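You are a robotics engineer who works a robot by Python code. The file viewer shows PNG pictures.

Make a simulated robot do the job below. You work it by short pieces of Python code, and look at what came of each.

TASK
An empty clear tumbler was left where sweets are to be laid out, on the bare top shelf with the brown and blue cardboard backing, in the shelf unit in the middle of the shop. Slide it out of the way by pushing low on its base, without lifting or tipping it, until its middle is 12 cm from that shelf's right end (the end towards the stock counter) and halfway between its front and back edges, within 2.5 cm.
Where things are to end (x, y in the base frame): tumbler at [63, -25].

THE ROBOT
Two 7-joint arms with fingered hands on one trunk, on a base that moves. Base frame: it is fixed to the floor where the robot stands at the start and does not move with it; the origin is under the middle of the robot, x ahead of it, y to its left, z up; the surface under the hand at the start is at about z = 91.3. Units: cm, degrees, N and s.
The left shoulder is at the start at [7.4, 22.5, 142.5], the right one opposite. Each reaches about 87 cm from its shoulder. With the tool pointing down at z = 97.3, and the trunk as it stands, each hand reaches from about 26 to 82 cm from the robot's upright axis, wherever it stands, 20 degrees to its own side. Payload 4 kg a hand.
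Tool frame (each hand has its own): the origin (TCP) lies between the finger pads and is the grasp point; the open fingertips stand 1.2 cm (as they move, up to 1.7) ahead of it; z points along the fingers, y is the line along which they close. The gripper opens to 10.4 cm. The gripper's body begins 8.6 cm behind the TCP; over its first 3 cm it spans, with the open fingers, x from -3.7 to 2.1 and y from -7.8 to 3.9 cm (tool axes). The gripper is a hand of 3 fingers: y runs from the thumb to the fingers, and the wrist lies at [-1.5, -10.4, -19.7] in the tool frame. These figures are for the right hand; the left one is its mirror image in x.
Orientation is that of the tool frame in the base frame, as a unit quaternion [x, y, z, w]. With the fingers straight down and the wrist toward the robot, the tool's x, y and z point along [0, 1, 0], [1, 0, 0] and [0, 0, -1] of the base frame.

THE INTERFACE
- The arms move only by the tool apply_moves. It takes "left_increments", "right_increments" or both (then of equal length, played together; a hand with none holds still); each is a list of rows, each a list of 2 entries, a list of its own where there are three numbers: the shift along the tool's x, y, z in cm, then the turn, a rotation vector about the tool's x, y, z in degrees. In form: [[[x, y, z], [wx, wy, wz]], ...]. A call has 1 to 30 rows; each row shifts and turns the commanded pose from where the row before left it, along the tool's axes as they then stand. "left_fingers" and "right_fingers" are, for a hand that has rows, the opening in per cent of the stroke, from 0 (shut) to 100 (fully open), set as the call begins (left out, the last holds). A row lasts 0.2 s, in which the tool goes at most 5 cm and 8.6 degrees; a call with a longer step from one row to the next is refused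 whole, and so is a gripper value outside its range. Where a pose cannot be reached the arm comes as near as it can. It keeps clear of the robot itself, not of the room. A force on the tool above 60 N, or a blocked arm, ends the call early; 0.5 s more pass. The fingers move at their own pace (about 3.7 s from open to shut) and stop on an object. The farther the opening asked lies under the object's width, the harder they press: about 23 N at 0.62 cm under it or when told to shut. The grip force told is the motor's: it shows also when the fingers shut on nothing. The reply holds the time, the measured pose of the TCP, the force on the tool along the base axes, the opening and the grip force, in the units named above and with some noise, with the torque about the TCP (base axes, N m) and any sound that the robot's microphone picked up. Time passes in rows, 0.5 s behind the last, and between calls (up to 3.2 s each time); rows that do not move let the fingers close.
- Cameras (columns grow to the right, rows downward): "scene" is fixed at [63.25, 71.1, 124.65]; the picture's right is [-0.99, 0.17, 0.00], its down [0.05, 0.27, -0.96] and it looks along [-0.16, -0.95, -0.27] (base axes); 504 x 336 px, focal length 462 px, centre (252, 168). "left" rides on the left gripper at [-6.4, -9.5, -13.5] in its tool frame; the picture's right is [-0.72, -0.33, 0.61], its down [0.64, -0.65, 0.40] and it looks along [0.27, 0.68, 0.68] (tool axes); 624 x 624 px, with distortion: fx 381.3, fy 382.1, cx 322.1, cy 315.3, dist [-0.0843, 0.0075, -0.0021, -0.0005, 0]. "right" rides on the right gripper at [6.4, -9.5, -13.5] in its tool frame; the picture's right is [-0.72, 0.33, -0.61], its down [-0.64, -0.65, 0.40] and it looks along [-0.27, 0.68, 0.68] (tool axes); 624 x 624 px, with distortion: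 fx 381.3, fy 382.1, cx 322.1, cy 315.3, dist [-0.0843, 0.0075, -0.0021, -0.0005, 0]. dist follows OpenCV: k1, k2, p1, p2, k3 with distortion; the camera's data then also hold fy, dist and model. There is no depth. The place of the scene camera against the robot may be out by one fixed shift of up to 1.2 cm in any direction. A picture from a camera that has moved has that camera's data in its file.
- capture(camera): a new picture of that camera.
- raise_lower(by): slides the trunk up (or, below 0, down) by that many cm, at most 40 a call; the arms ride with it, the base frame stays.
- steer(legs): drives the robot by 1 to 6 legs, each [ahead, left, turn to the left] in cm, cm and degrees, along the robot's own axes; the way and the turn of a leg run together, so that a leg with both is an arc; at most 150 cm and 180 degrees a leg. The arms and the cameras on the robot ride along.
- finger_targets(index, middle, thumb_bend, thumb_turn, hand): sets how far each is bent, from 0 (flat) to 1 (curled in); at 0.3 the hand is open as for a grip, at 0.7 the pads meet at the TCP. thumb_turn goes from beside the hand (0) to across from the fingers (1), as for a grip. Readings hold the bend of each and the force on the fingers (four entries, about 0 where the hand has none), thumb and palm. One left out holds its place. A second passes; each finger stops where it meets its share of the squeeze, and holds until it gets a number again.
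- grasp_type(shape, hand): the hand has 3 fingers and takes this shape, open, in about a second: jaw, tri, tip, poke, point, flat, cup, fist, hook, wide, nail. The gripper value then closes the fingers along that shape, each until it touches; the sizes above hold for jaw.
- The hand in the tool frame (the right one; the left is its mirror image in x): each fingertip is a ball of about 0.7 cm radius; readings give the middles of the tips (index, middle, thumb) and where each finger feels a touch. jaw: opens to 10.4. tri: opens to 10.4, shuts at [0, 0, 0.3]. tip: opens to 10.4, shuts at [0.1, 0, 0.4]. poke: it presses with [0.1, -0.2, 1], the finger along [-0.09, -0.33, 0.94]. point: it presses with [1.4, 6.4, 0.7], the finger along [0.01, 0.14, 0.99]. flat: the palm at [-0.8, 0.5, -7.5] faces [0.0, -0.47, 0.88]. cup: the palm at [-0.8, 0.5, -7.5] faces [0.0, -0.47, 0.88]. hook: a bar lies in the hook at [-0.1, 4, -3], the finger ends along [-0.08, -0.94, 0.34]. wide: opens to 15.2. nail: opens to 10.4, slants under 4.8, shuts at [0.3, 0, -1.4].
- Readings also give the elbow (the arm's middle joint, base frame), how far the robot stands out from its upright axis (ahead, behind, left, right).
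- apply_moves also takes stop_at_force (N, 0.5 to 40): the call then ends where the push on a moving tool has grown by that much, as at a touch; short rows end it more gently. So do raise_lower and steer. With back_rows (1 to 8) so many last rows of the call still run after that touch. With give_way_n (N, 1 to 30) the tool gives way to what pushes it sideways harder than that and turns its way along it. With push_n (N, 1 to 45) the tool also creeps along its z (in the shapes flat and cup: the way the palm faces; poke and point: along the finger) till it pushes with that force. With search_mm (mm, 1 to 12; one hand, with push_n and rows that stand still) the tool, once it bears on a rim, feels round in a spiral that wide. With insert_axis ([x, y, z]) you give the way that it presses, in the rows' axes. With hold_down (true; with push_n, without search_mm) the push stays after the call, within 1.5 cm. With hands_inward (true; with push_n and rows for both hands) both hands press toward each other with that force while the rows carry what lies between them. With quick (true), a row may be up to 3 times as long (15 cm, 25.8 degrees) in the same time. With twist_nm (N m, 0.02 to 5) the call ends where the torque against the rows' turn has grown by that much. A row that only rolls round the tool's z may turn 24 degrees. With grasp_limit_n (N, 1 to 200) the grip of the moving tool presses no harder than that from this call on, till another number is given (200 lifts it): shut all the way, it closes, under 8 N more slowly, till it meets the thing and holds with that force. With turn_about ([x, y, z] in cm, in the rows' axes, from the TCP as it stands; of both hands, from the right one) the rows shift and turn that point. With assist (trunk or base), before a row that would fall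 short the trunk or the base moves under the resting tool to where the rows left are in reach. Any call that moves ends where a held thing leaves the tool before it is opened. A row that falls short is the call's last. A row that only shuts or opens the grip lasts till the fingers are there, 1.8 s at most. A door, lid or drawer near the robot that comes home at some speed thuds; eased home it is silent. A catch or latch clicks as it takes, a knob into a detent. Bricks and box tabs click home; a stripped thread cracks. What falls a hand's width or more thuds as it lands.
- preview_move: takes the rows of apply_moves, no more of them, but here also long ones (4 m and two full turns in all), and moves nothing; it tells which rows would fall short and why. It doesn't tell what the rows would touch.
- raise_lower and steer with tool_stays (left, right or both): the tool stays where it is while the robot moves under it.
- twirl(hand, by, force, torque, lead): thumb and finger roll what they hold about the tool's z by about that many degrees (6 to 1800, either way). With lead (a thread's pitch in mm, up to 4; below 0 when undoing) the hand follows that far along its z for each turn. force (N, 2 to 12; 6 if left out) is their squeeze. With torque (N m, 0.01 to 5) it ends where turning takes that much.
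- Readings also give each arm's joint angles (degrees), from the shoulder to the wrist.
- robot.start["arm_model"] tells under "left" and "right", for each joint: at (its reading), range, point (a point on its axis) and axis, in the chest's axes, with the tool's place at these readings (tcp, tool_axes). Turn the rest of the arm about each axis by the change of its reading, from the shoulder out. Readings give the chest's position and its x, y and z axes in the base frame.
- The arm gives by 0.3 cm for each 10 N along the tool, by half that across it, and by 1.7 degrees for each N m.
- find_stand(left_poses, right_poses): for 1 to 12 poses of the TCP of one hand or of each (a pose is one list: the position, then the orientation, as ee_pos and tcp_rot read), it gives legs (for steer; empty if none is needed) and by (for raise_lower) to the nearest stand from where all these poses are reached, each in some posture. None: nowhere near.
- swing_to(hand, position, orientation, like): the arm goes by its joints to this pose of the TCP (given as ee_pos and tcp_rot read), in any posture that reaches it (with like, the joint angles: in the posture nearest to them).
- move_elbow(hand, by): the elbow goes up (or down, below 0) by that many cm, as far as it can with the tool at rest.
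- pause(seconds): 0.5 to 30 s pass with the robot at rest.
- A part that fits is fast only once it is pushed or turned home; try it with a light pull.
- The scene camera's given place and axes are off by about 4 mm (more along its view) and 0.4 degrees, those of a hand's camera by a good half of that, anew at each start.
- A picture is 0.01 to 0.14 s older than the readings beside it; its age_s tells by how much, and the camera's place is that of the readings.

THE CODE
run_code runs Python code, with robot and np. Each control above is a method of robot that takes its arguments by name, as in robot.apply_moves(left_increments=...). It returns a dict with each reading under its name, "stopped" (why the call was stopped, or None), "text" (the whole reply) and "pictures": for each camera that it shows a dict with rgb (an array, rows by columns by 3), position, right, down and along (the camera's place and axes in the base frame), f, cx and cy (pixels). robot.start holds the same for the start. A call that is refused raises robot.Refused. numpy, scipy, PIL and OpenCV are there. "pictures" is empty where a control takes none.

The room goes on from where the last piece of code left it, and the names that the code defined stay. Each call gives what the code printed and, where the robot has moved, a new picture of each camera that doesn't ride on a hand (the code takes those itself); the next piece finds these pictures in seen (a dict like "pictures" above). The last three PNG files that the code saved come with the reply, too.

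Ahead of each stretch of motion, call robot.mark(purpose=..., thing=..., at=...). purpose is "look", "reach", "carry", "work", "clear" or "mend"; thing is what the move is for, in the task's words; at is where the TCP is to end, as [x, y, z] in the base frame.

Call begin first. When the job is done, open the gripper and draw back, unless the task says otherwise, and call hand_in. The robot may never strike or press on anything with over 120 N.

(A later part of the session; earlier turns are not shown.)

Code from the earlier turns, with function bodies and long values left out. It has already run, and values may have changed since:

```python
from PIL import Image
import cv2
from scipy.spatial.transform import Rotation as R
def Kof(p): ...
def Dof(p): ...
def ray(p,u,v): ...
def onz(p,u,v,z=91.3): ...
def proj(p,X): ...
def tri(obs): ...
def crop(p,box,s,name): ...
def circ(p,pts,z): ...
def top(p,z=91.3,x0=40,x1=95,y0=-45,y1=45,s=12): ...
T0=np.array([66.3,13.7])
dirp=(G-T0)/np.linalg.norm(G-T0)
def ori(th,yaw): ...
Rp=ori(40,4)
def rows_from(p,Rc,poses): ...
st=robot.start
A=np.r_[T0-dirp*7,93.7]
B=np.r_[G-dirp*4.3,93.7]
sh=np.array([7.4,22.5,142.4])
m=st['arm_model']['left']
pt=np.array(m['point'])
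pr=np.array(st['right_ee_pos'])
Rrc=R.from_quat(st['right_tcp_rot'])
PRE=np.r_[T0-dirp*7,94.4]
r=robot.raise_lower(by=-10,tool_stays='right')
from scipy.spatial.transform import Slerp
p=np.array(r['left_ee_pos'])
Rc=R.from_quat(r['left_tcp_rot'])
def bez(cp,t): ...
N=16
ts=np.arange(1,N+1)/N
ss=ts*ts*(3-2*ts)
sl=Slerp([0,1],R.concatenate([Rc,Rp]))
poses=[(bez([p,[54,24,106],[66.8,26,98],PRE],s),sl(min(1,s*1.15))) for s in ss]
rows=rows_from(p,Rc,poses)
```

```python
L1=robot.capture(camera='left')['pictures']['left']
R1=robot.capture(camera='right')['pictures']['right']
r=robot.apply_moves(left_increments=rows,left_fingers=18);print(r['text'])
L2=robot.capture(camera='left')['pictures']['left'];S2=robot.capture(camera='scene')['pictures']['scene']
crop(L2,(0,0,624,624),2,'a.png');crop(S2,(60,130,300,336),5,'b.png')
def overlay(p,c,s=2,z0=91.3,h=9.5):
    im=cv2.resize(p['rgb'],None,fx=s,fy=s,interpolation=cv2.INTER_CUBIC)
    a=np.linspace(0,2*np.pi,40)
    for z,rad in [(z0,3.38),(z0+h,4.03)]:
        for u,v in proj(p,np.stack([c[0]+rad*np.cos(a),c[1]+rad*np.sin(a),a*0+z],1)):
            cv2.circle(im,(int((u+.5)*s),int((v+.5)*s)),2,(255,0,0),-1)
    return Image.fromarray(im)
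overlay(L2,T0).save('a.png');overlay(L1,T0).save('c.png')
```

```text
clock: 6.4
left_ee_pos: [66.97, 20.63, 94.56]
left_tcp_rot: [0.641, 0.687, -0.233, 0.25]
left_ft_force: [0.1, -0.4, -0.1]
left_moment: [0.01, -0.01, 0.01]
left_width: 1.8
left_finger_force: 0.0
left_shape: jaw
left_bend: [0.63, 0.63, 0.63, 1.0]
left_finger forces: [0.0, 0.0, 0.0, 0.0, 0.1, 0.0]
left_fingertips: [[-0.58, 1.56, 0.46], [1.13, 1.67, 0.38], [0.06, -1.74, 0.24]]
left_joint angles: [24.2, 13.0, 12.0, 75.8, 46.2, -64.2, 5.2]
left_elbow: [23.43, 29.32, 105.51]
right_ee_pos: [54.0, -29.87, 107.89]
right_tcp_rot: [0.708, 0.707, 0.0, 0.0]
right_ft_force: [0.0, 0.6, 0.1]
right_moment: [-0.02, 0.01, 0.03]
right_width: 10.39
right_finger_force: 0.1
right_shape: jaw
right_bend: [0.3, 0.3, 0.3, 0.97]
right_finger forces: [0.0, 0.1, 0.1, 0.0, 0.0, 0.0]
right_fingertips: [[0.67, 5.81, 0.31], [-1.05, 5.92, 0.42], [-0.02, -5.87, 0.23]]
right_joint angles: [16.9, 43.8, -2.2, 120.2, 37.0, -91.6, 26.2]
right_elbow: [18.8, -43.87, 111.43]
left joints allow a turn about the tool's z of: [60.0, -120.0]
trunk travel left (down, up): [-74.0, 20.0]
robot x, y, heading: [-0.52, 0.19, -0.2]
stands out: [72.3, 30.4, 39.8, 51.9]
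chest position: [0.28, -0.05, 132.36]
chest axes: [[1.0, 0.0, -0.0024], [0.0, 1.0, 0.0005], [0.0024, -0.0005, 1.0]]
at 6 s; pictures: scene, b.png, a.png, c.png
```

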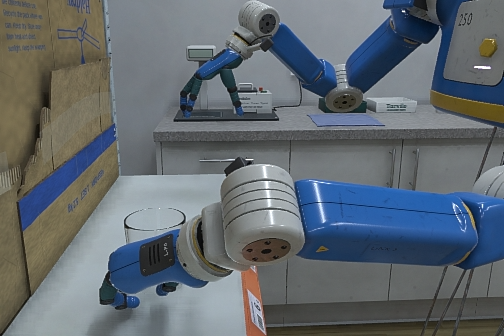

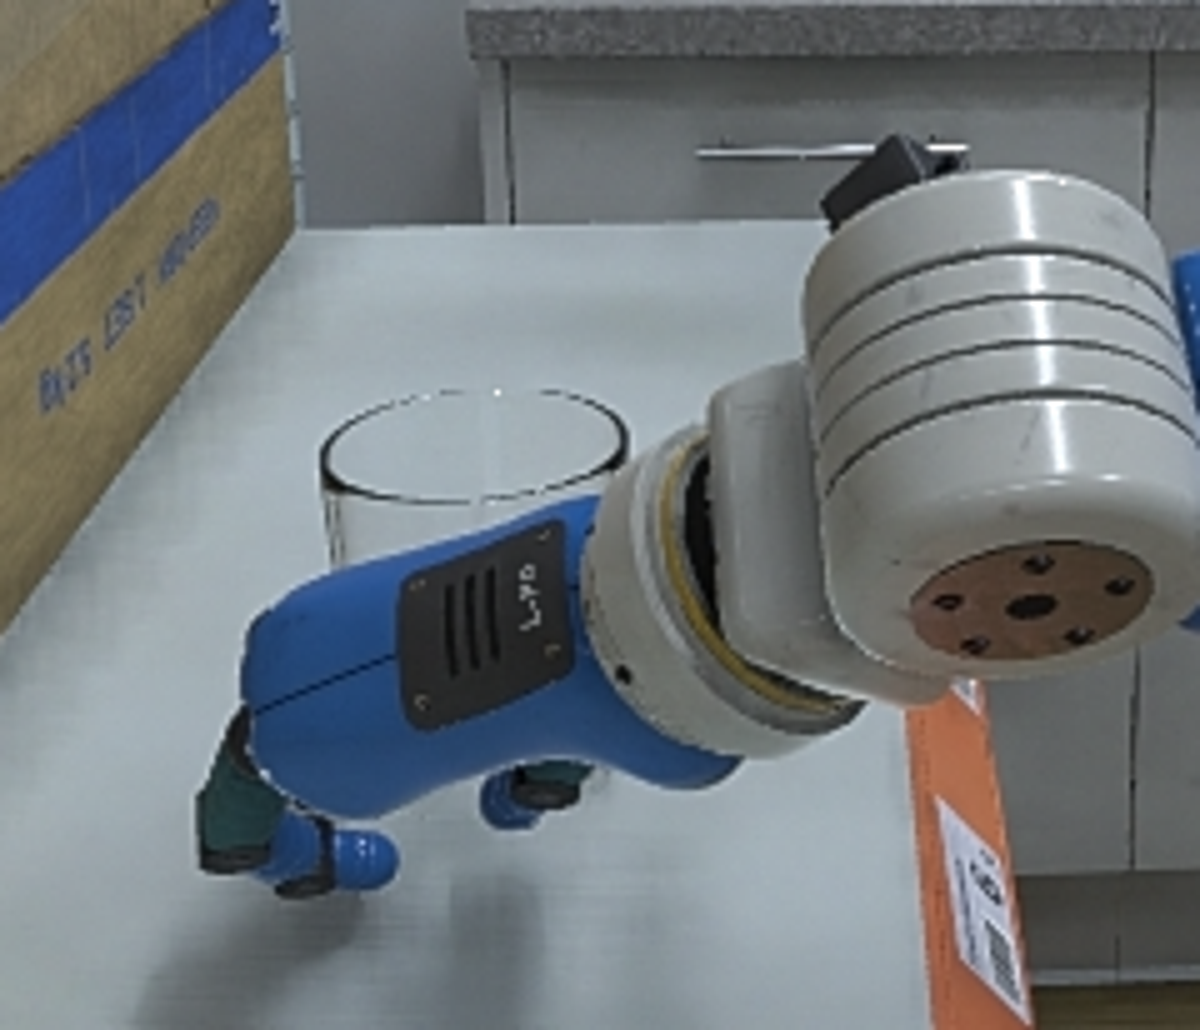

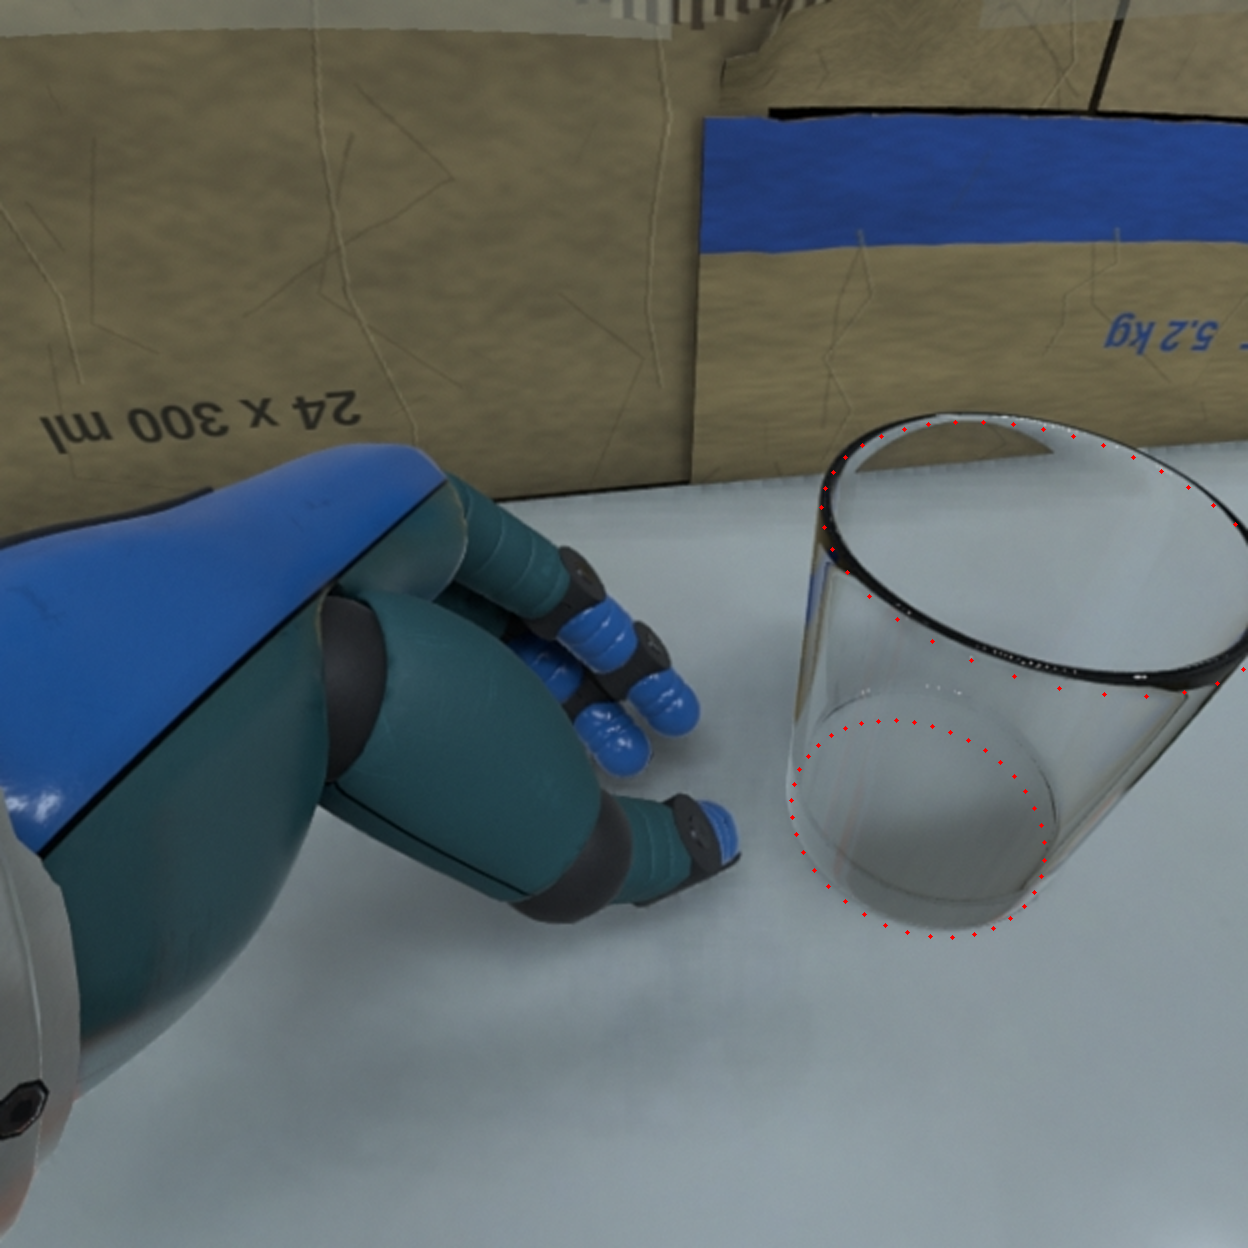

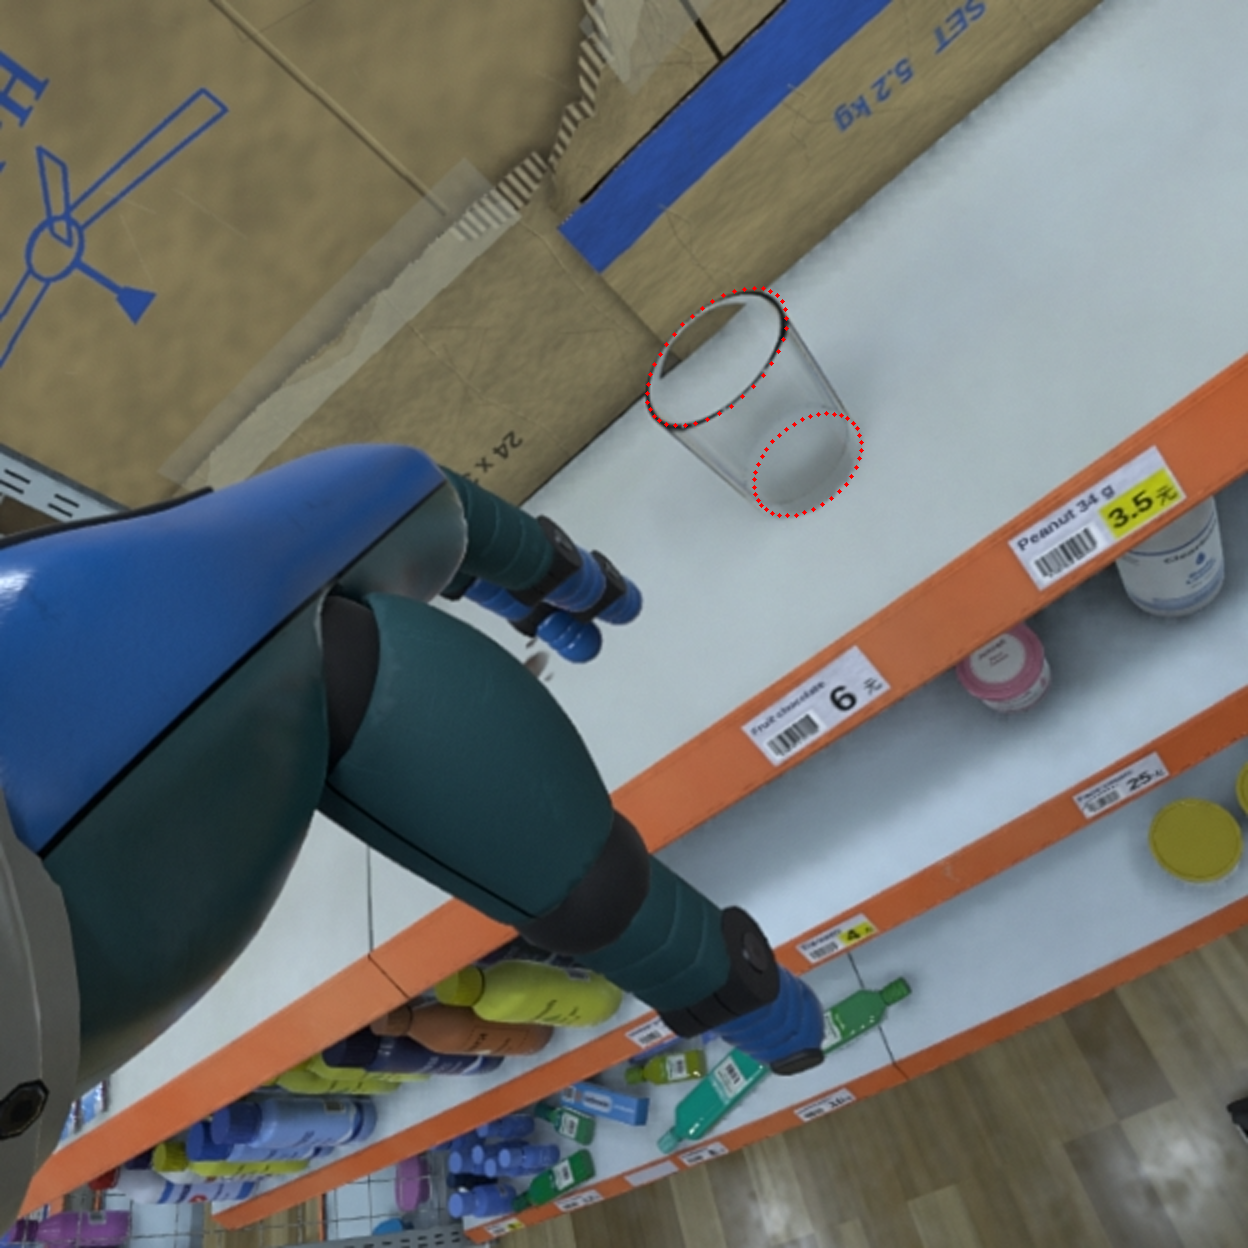

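```python
T0=np.array([66.45,13.7]);G=np.array([63.4,-25.0]);dirp=(G-T0)/np.linalg.norm(G-T0)
ZP=93.6
END=np.r_[G-dirp*4.3,ZP]
robot.mark(purpose='work',thing='tumbler',at=END.tolist())
p=np.array(r['left_ee_pos']);Rc=R.from_quat(r['left_tcp_rot'])
steps=np.array([.3,.45,.5,.45,.4,.4,.4,.45,.55,.65,.75]+[.85]*16+[.7,.5,.3]);d=np.cumsum(steps)
u=(END-p)[:2];u/=np.linalg.norm(u)
poses=[(np.r_[p[:2]+u*k,ZP+(p[2]-ZP)*max(0,1-k/2.0)],Rc) for k in d]
r=robot.apply_moves(left_increments=rows_from(p,Rc,poses));print(r['text'])
L3=robot.capture(camera='left')['pictures']['left'];R3=robot.capture(camera='right')['pictures']['right']
c=np.array(r['left_ee_pos'])[:2]+dirp*4.3;print(c,poses[-1][0])
overlay(L3,c).save('a.png');overlay(R3,c).save('b.png')
```

```text
clock: 12.9
left_ee_pos: [65.29, 0.43, 93.89]
left_tcp_rot: [0.64, 0.688, -0.231, 0.251]
left_ft_force: [1.0, 2.5, 4.2]
left_moment: [0.08, -0.07, 0.02]
left_width: 1.89
left_finger_force: 0.1
left_shape: jaw
left_bend: [0.63, 0.62, 0.63, 1.0]
left_finger forces: [0.3, 4.5, 0.0, 0.0, 0.2, 0.1]
left_fingertips: [[-0.58, 1.56, 0.46], [1.12, 1.73, 0.41], [0.03, -1.82, 0.24]]
left_touch: [-, [1.51, 1.47, 1.03], -]
left_joint angles: [26.6, 13.2, -22.2, 80.7, 32.2, -47.5, 42.1]
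left_elbow: [24.62, 27.45, 105.67]
right_ee_pos: [53.87, -29.99, 107.92]
right_tcp_rot: [0.708, 0.707, 0.0, 0.0]
right_ft_force: [-0.6, 1.1, 0.3]
right_moment: [0.0, 0.02, 0.0]
right_width: 10.39
right_finger_force: 0.1
right_shape: jaw
right_bend: [0.3, 0.3, 0.3, 0.97]
right_finger forces: [0.0, 0.1, 0.0, 0.0, 0.0, 0.0]
right_fingertips: [[0.67, 5.81, 0.31], [-1.05, 5.92, 0.42], [-0.02, -5.87, 0.23]]
right_joint angles: [16.8, 43.8, -2.3, 120.2, 37.0, -91.5, 26.2]
right_elbow: [18.8, -43.87, 111.43]
left joints allow a turn about the tool's z of: [30.0, -110.0]
trunk travel left (down, up): [-74.0, 20.0]
robot x, y, heading: [-0.52, 0.19, -0.2]
stands out: [70.8, 30.4, 34.5, 51.9]
chest position: [0.27, -0.07, 132.34]
chest axes: [[1.0, 0.0, -0.0016], [0.0, 1.0, 0.0004], [0.0016, -0.0004, 1.0]]
[64.95 -3.86] [65.38  0.29 93.6 ]
at 13 s; pictures: scene, a.png, b.png
```

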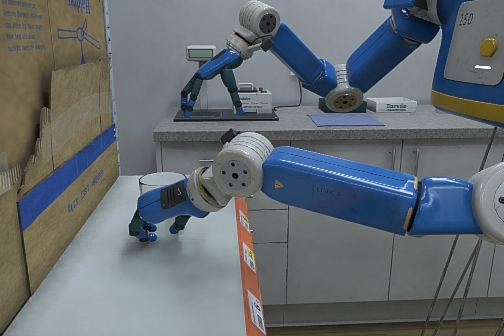

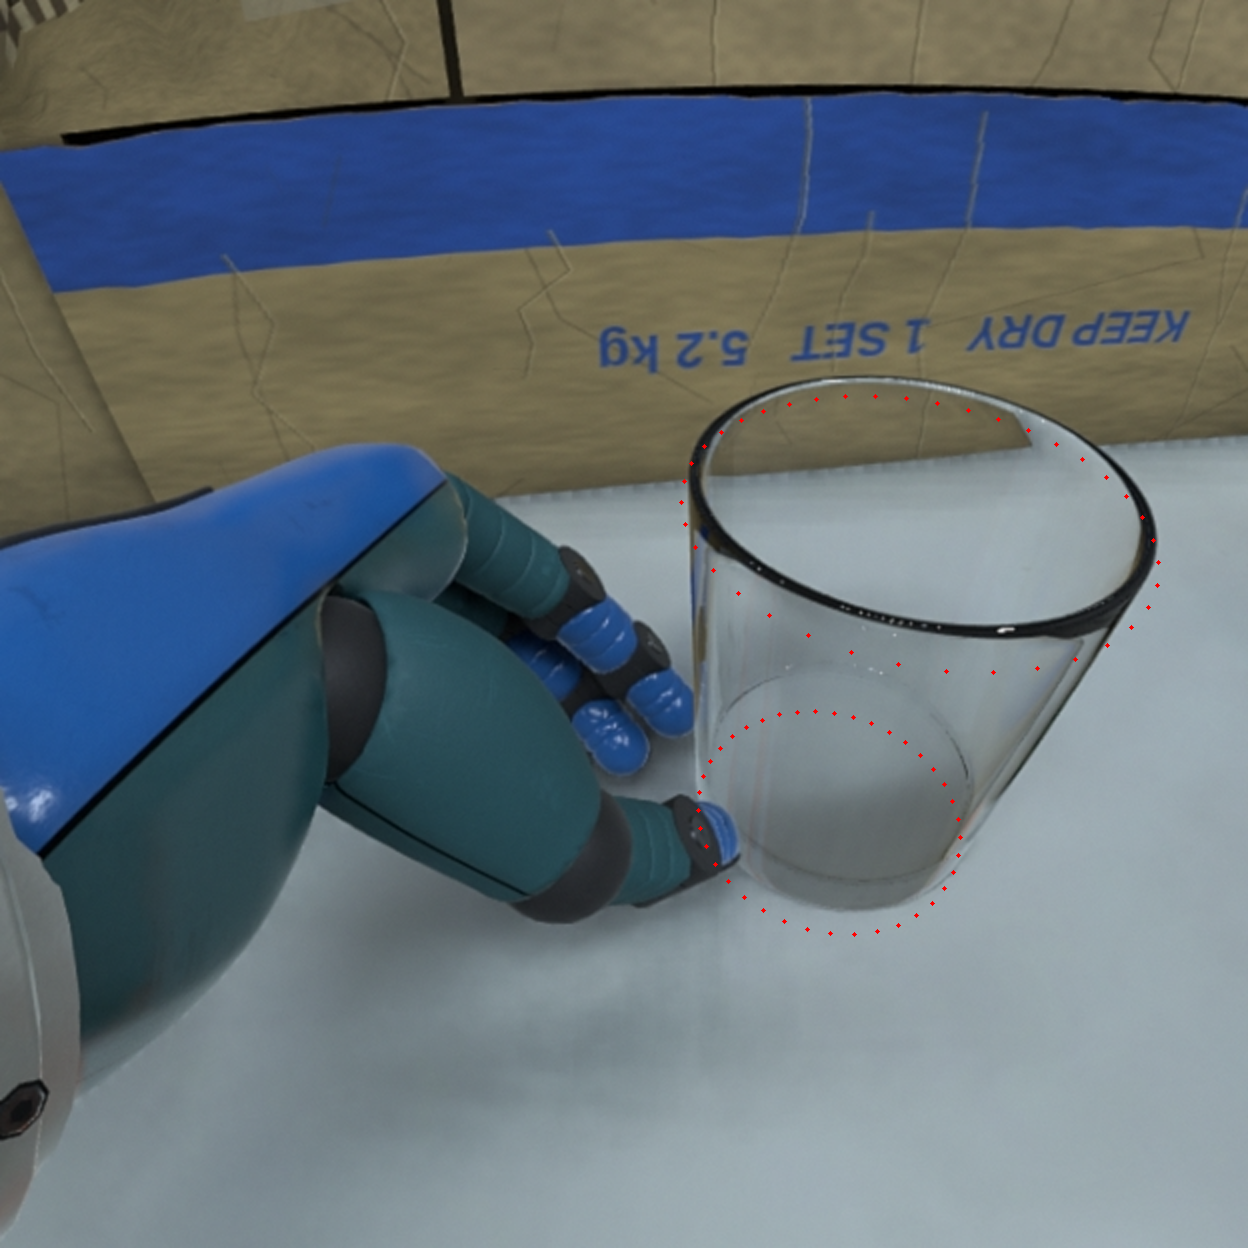

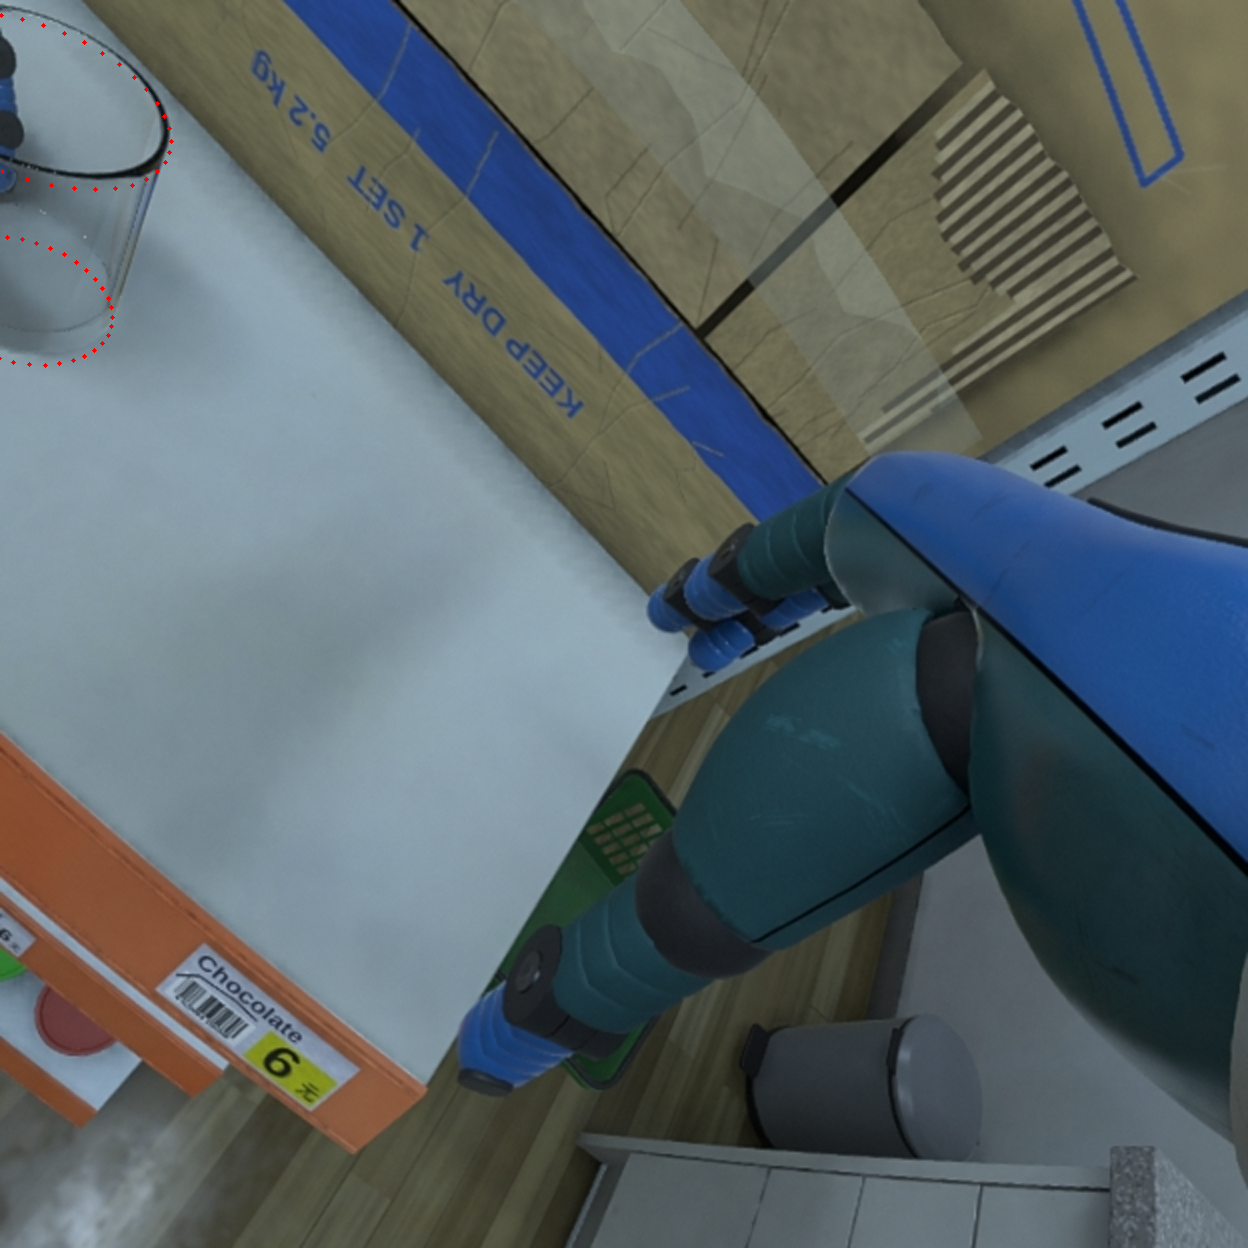

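```python
p=np.array(r['left_ee_pos']);Rc=R.from_quat(r['left_tcp_rot'])
print('touch',p+Rc.apply([1.51,1.47,1.03]))
rim3=np.array([[690,480],[715,420],[780,386],[870,376],[960,388],[1060,420],[1130,475],[1157,540],[1130,600],[1010,638],[900,627],[800,594],[725,548]])/2-.5
base3=np.array([[697,790],[745,872],[800,902],[850,910],[900,903],[935,884]])/2-.5
for z in [100.8,101.2,101.6]: print(z,circ(L3,rim3,z))
for z in [91.3,91.7,92.1]: print(z,circ(L3,base3,z))
for z in [91.7,92.1]:
    a=onz(R3,427/2,1088/2,z);b=onz(R3,688/2,648/2,z);f=onz(R3,0,732/2,z);k1=onz(R3,85/2,0,z);k2=onz(R3,645/2,592/2,z)
    e=(f-a)/np.linalg.norm(f-a);n=np.array([e[1],-e[0],0]);w=(k2-a)@n
    print(z,a,b,e,w,(k1-a)@n,'goal',a+n*w/2+e*(12+((b-a)@e)/2))
```

```text
touch [66.73  1.03 92.14]
100.8 (array([65.69, -4.36,  4.17]), np.float64(0.08963795975687727))
101.2 (array([65.14, -3.94,  3.95]), np.float64(0.0848508859738466))
101.6 (array([64.6 , -3.53,  3.73]), np.float64(0.08006381207565028))
91.3 (array([65.71, -4.3 ,  3.63]), np.float64(0.010021522341745026))
91.7 (array([65.47, -4.12,  3.54]), np.float64(0.00978558302084842))
92.1 (array([65.23, -3.94,  3.46]), np.float64(0.009549643681924014))
91.7 [ 49.19 -35.47  91.7 ] [ 75.7  -38.09  91.7 ] [0.11 0.99 0.  ] 27.301656555835343 27.500279924917574 goal [ 64.07 -24.89  91.7 ]
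92.1 [ 49.12 -35.3   92.1 ] [ 75.28 -37.89  92.1 ] [0.11 0.99 0.  ] 26.934328516066284 27.130279522295066 goal [ 63.82 -24.7   92.1 ]
at 13 s; pictures: none, as the robot has not moved
```

```python
END=np.array([63.45,-20.45,94.35])
robot.mark(purpose='work',thing='tumbler',at=END.tolist())
steps=np.array([.25,.45,.65]+[.85]*20+[.7,.55,.4,.28,.15]);D=np.linalg.norm((END-p)[:2]);d=np.cumsum(steps)/steps.sum()*D
u=(END-p)[:2]/D
poses=[(np.r_[p[:2]+u*k,p[2]+0.75*min(1,(i+1)/3)],Rc) for i,k in enumerate(d)]
rows=rows_from(p,Rc,poses)
pv=robot.preview_move(left_increments=rows)['text'];print(pv)
assert 'every row' in pv
r=robot.apply_moves(left_increments=rows);print(r['text'])
L4=robot.capture(camera='left')['pictures']['left'];R4=robot.capture(camera='right')['pictures']['right']
overlay(L4,[63.4,-24.85],z0=92.1,h=9.1).save('a.png');overlay(R4,[63.4,-24.85],z0=92.1,h=9.1).save('b.png')
```

```text
every row is in reach
left fingertips at the last pose, as now bent (base frame): [[65.1, -21.0, 94.4], [65.1, -19.7, 93.3], [61.7, -20.7, 94.1]]
clock: 19.0
left_ee_pos: [63.34, -20.49, 94.3]
left_tcp_rot: [0.641, 0.687, -0.234, 0.249]
left_ft_force: [0.3, 0.0, -1.2]
left_moment: [0.02, -0.02, 0.01]
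left_width: 1.82
left_finger_force: 0.0
left_shape: jaw
left_bend: [0.63, 0.63, 0.63, 1.0]
left_finger forces: [0.2, 0.0, 0.1, 0.0, 0.2, 0.0]
left_fingertips: [[-0.58, 1.56, 0.46], [1.12, 1.6, 0.41], [0.03, -1.82, 0.24]]
left_joint angles: [44.5, -0.2, -46.2, 62.5, 13.5, -41.4, 78.6]
left_elbow: [30.73, 16.97, 110.65]
right_ee_pos: [53.95, -29.93, 107.96]
right_tcp_rot: [0.708, 0.707, 0.001, -0.001]
right_ft_force: [-0.1, -0.8, 0.2]
right_moment: [0.03, 0.03, 0.04]
right_width: 10.39
right_finger_force: 0.1
right_shape: jaw
right_bend: [0.3, 0.3, 0.3, 0.97]
right_finger forces: [0.1, 0.0, 0.0, 0.0, 0.1, 0.0]
right_fingertips: [[0.67, 5.81, 0.31], [-1.05, 5.92, 0.42], [-0.02, -5.87, 0.23]]
right_joint angles: [16.9, 43.7, -2.3, 120.4, 36.9, -91.6, 26.3]
right_elbow: [18.83, -44.07, 111.67]
left joints allow a turn about the tool's z of: [70.0, -40.0]
trunk travel left (down, up): [-74.0, 20.0]
robot x, y, heading: [-0.52, 0.19, -0.2]
stands out: [68.8, 30.5, 29.1, 52.0]
chest position: [0.34, -0.21, 132.32]
chest axes: [[1.0, 0.0, -0.0025], [0.0, 1.0, 0.0016], [0.0025, -0.0016, 1.0]]
at 19 s; pictures: scene, a.png, b.png
```

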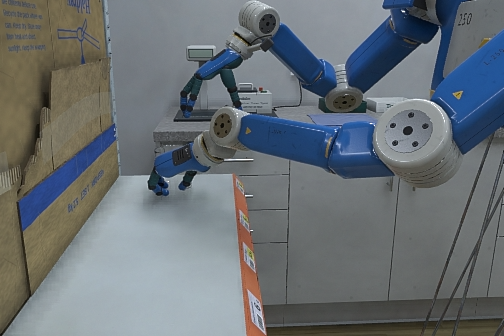

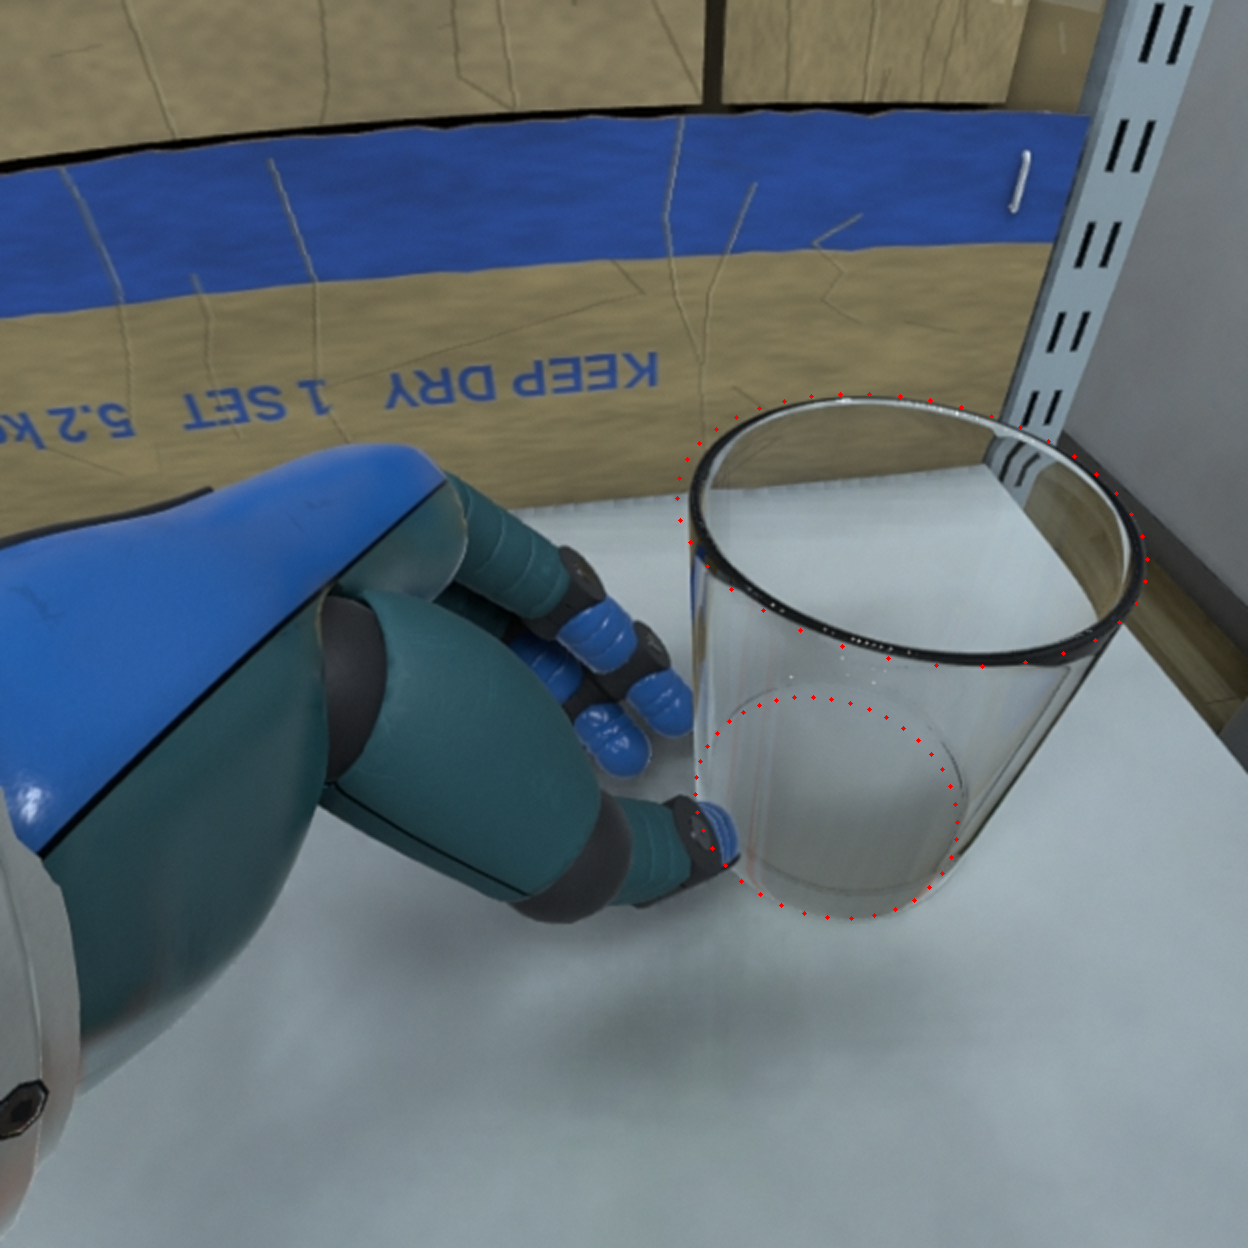

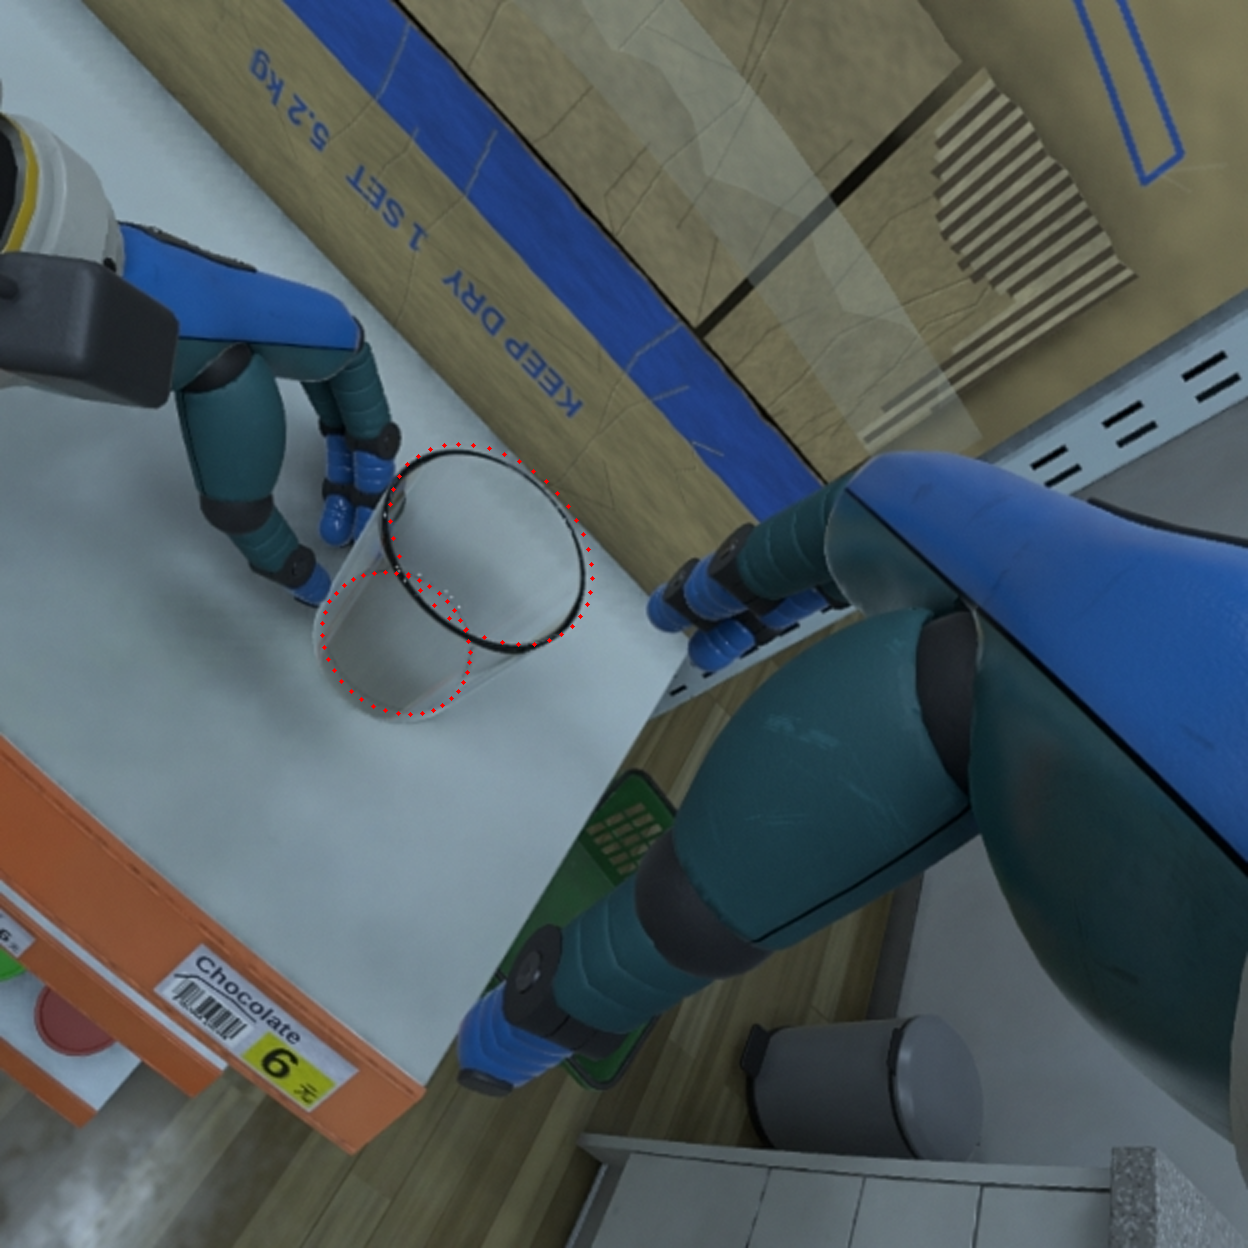

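```python
p=np.array(r['left_ee_pos']);Rc=R.from_quat(r['left_tcp_rot'])
pr=np.array(r['right_ee_pos']);Rrc=R.from_quat(r['right_tcp_rot'])
OUT=np.array([54,-2,110.])
N=14;ts=np.arange(1,N+1)/N;ss=ts*ts*(3-2*ts)
lr=rows_from(p,Rc,[(bez([p,p+[0.6,9,4],OUT],s),Rc) for s in ss])
rr=rows_from(pr,Rrc,[(pr+np.array([-7,-2,4])*s,Rrc) for s in ss])
pv=robot.preview_move(left_increments=lr,right_increments=rr)['text'];print(pv)
assert 'every row' in pv
robot.mark(purpose='clear',thing='tumbler',at=OUT.tolist())
r=robot.apply_moves(left_increments=lr,right_increments=rr,left_fingers=100);print(r['text'])
L5=robot.capture(camera='left')['pictures']['left'];R5=robot.capture(camera='right')['pictures']['right'];S5=robot.capture(camera='scene')['pictures']['scene']
overlay(L5,[63,-25],z0=92.1,h=9.1).save('a.png');overlay(R5,[63,-25],z0=92.1,h=9.1).save('b.png');crop(S5,(60,80,300,260),5,'c.png')
```

```text
every row is in reach
left fingertips at the last pose, as now bent (base frame): [[55.6, -2.6, 110.1], [55.6, -1.3, 109.0], [52.2, -2.3, 109.8]]
right fingertips at the last pose, as now bent (base frame): [[52.7, -31.2, 111.8], [52.8, -32.9, 111.7], [41.0, -31.8, 111.9]]
clock: 22.9
left_ee_pos: [54.0, -2.03, 110.08]
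left_tcp_rot: [0.641, 0.687, -0.233, 0.25]
left_ft_force: [-0.2, -0.6, -0.2]
left_moment: [0.02, -0.02, 0.0]
left_width: 10.15
left_finger_force: 0.2
left_shape: jaw
left_bend: [0.31, 0.3, 0.3, 0.97]
left_finger forces: [0.1, 0.1, 0.0, 0.0, 0.0, 0.0]
left_fingertips: [[-0.61, 5.91, 0.41], [1.12, 5.93, 0.54], [-0.04, -5.9, 0.16]]
left_joint angles: [32.3, 31.0, -34.5, 120.3, 30.0, -71.2, 78.3]
left_elbow: [27.17, 35.55, 110.39]
right_ee_pos: [46.87, -31.81, 112.24]
right_tcp_rot: [0.708, 0.707, 0.0, 0.0]
right_ft_force: [0.2, -0.1, -0.1]
right_moment: [0.01, -0.02, 0.0]
right_width: 10.39
right_finger_force: 0.1
right_shape: jaw
right_bend: [0.3, 0.3, 0.3, 0.97]
right_finger forces: [0.1, 0.1, 0.0, 0.0, 0.1, 0.0]
right_fingertips: [[0.67, 5.81, 0.31], [-1.05, 5.92, 0.42], [-0.02, -5.87, 0.23]]
right_joint angles: [9.4, 47.8, 9.1, 133.4, 45.4, -99.0, 28.0]
right_elbow: [14.87, -46.42, 112.07]
left joints allow a turn about the tool's z of: [50.0, -100.0]
right joints allow a turn about the tool's z of: [110.0, -220.0]
trunk travel left (down, up): [-74.0, 20.0]
robot x, y, heading: [-0.52, 0.19, -0.2]
stands out: [61.4, 30.5, 43.1, 54.4]
chest position: [0.17, -0.03, 132.52]
chest axes: [[1.0, 0.0, -0.002], [0.0, 1.0, 0.0009], [0.002, -0.0009, 1.0]]
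at 23 s; pictures: scene, a.png, b.png, c.png
```

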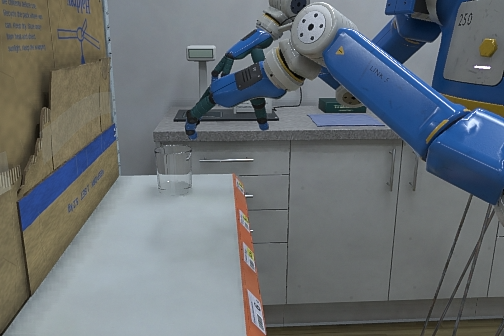

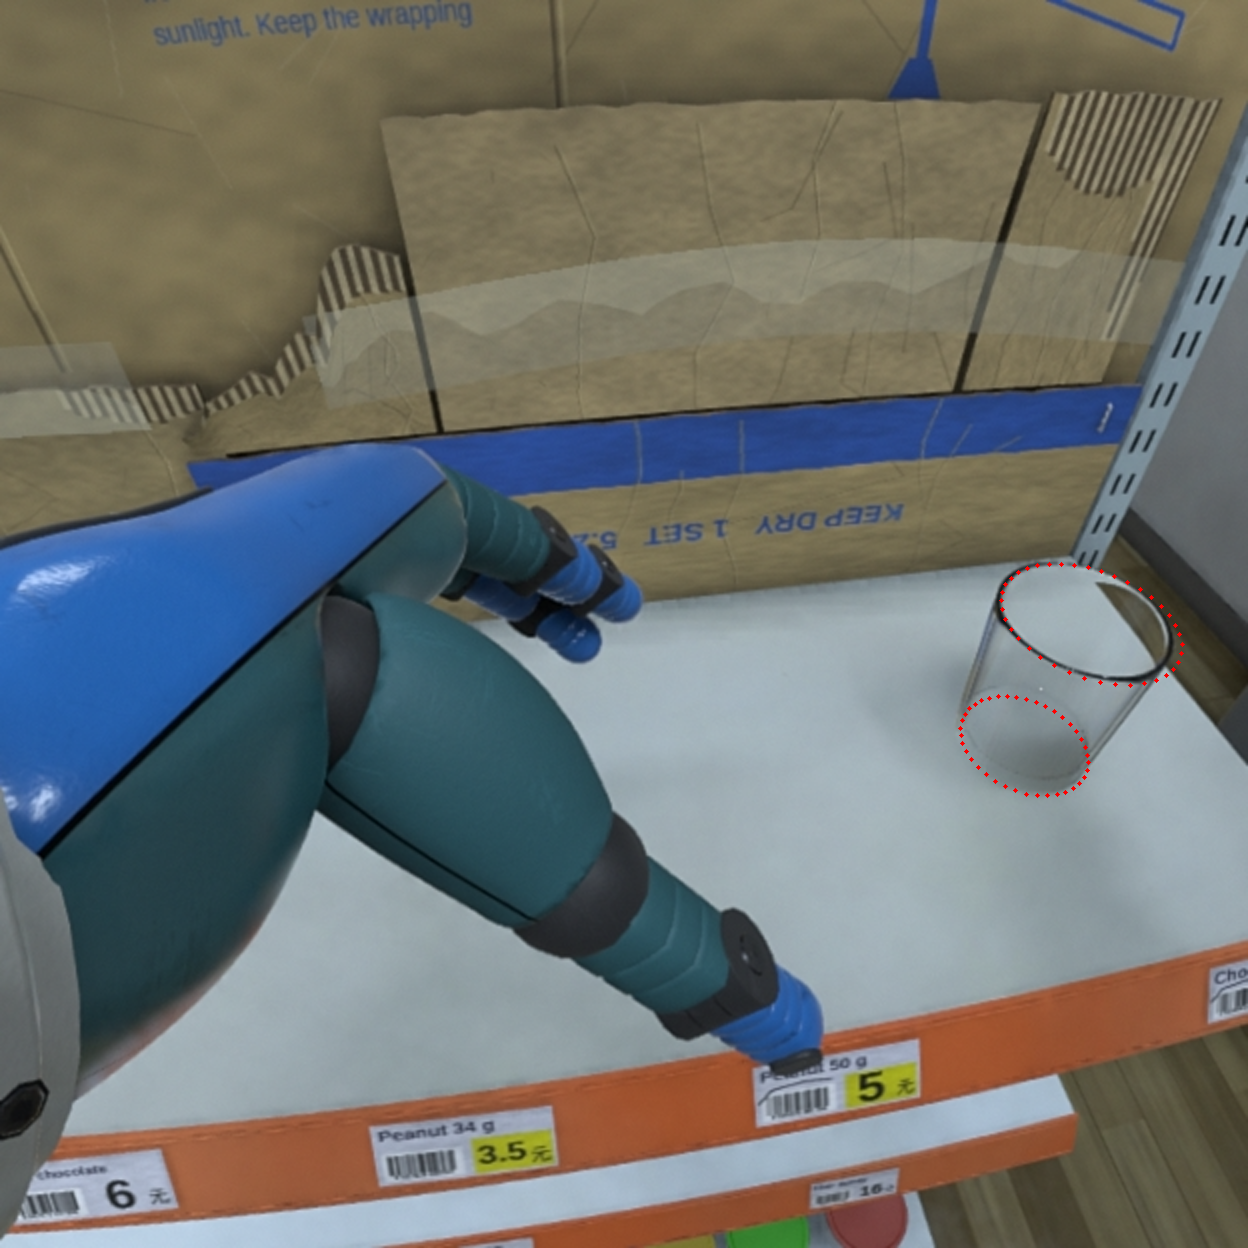

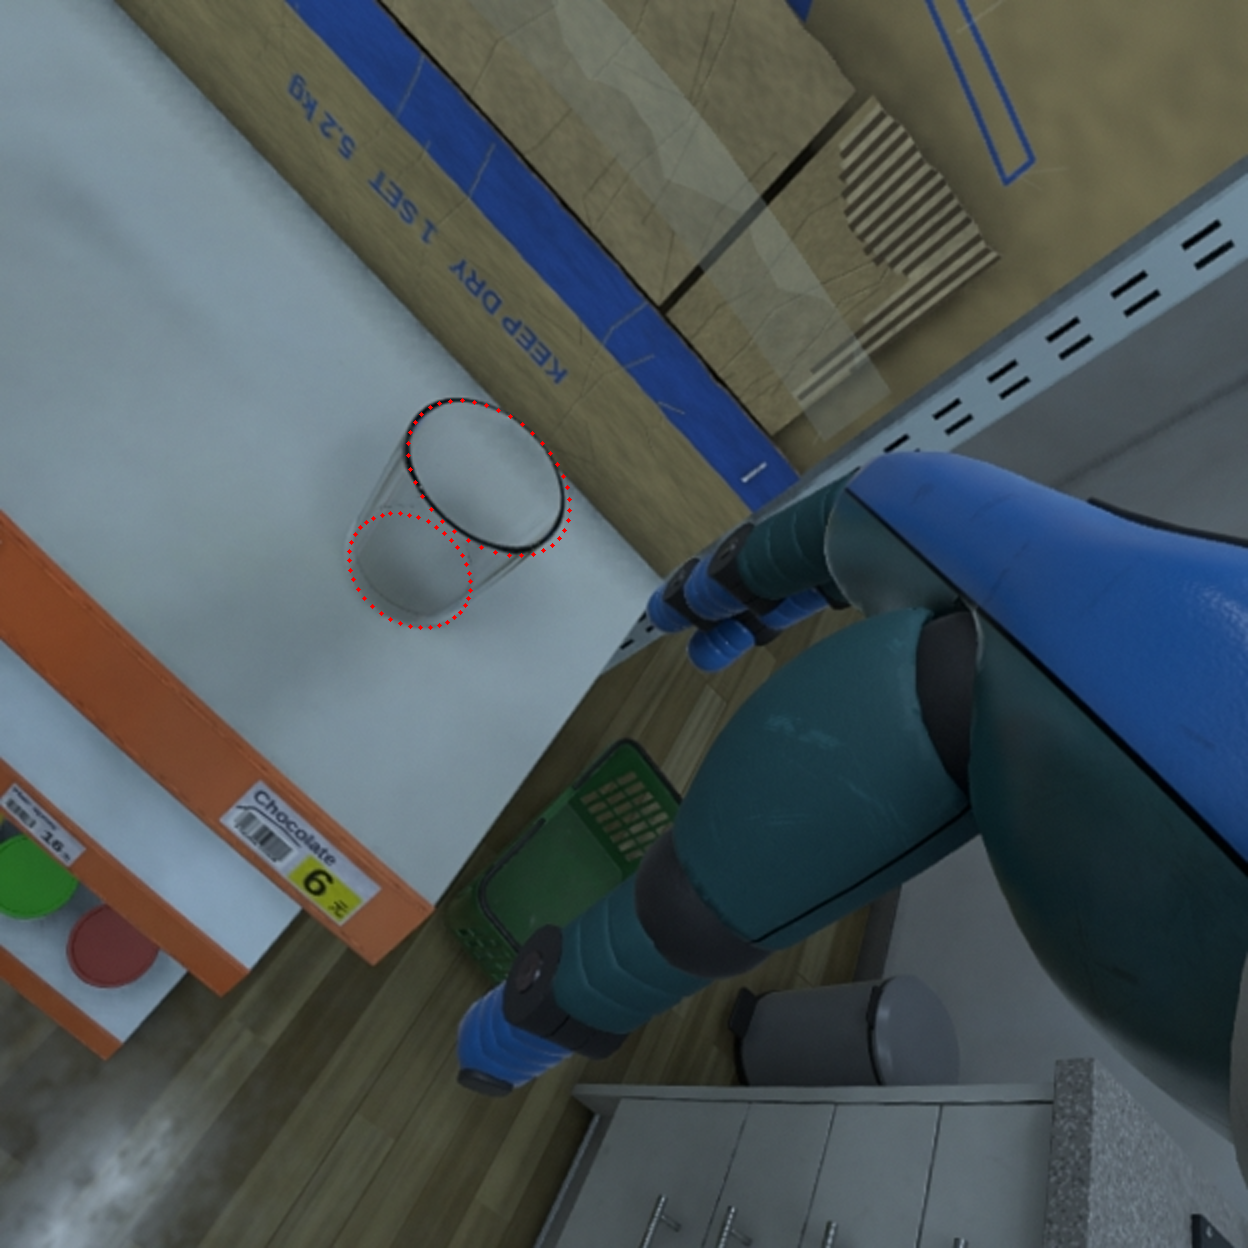

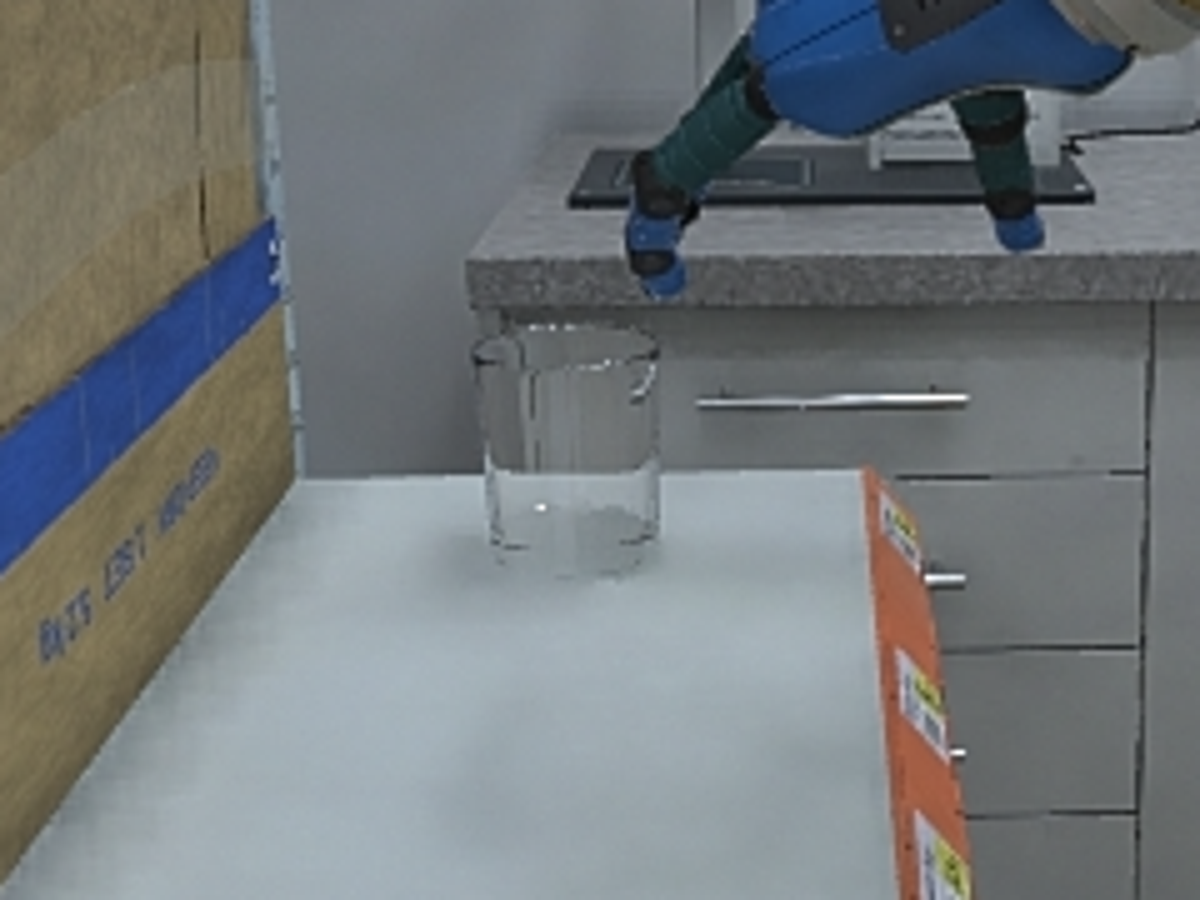

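Request:
hand_in()

```text
Handed in.
```

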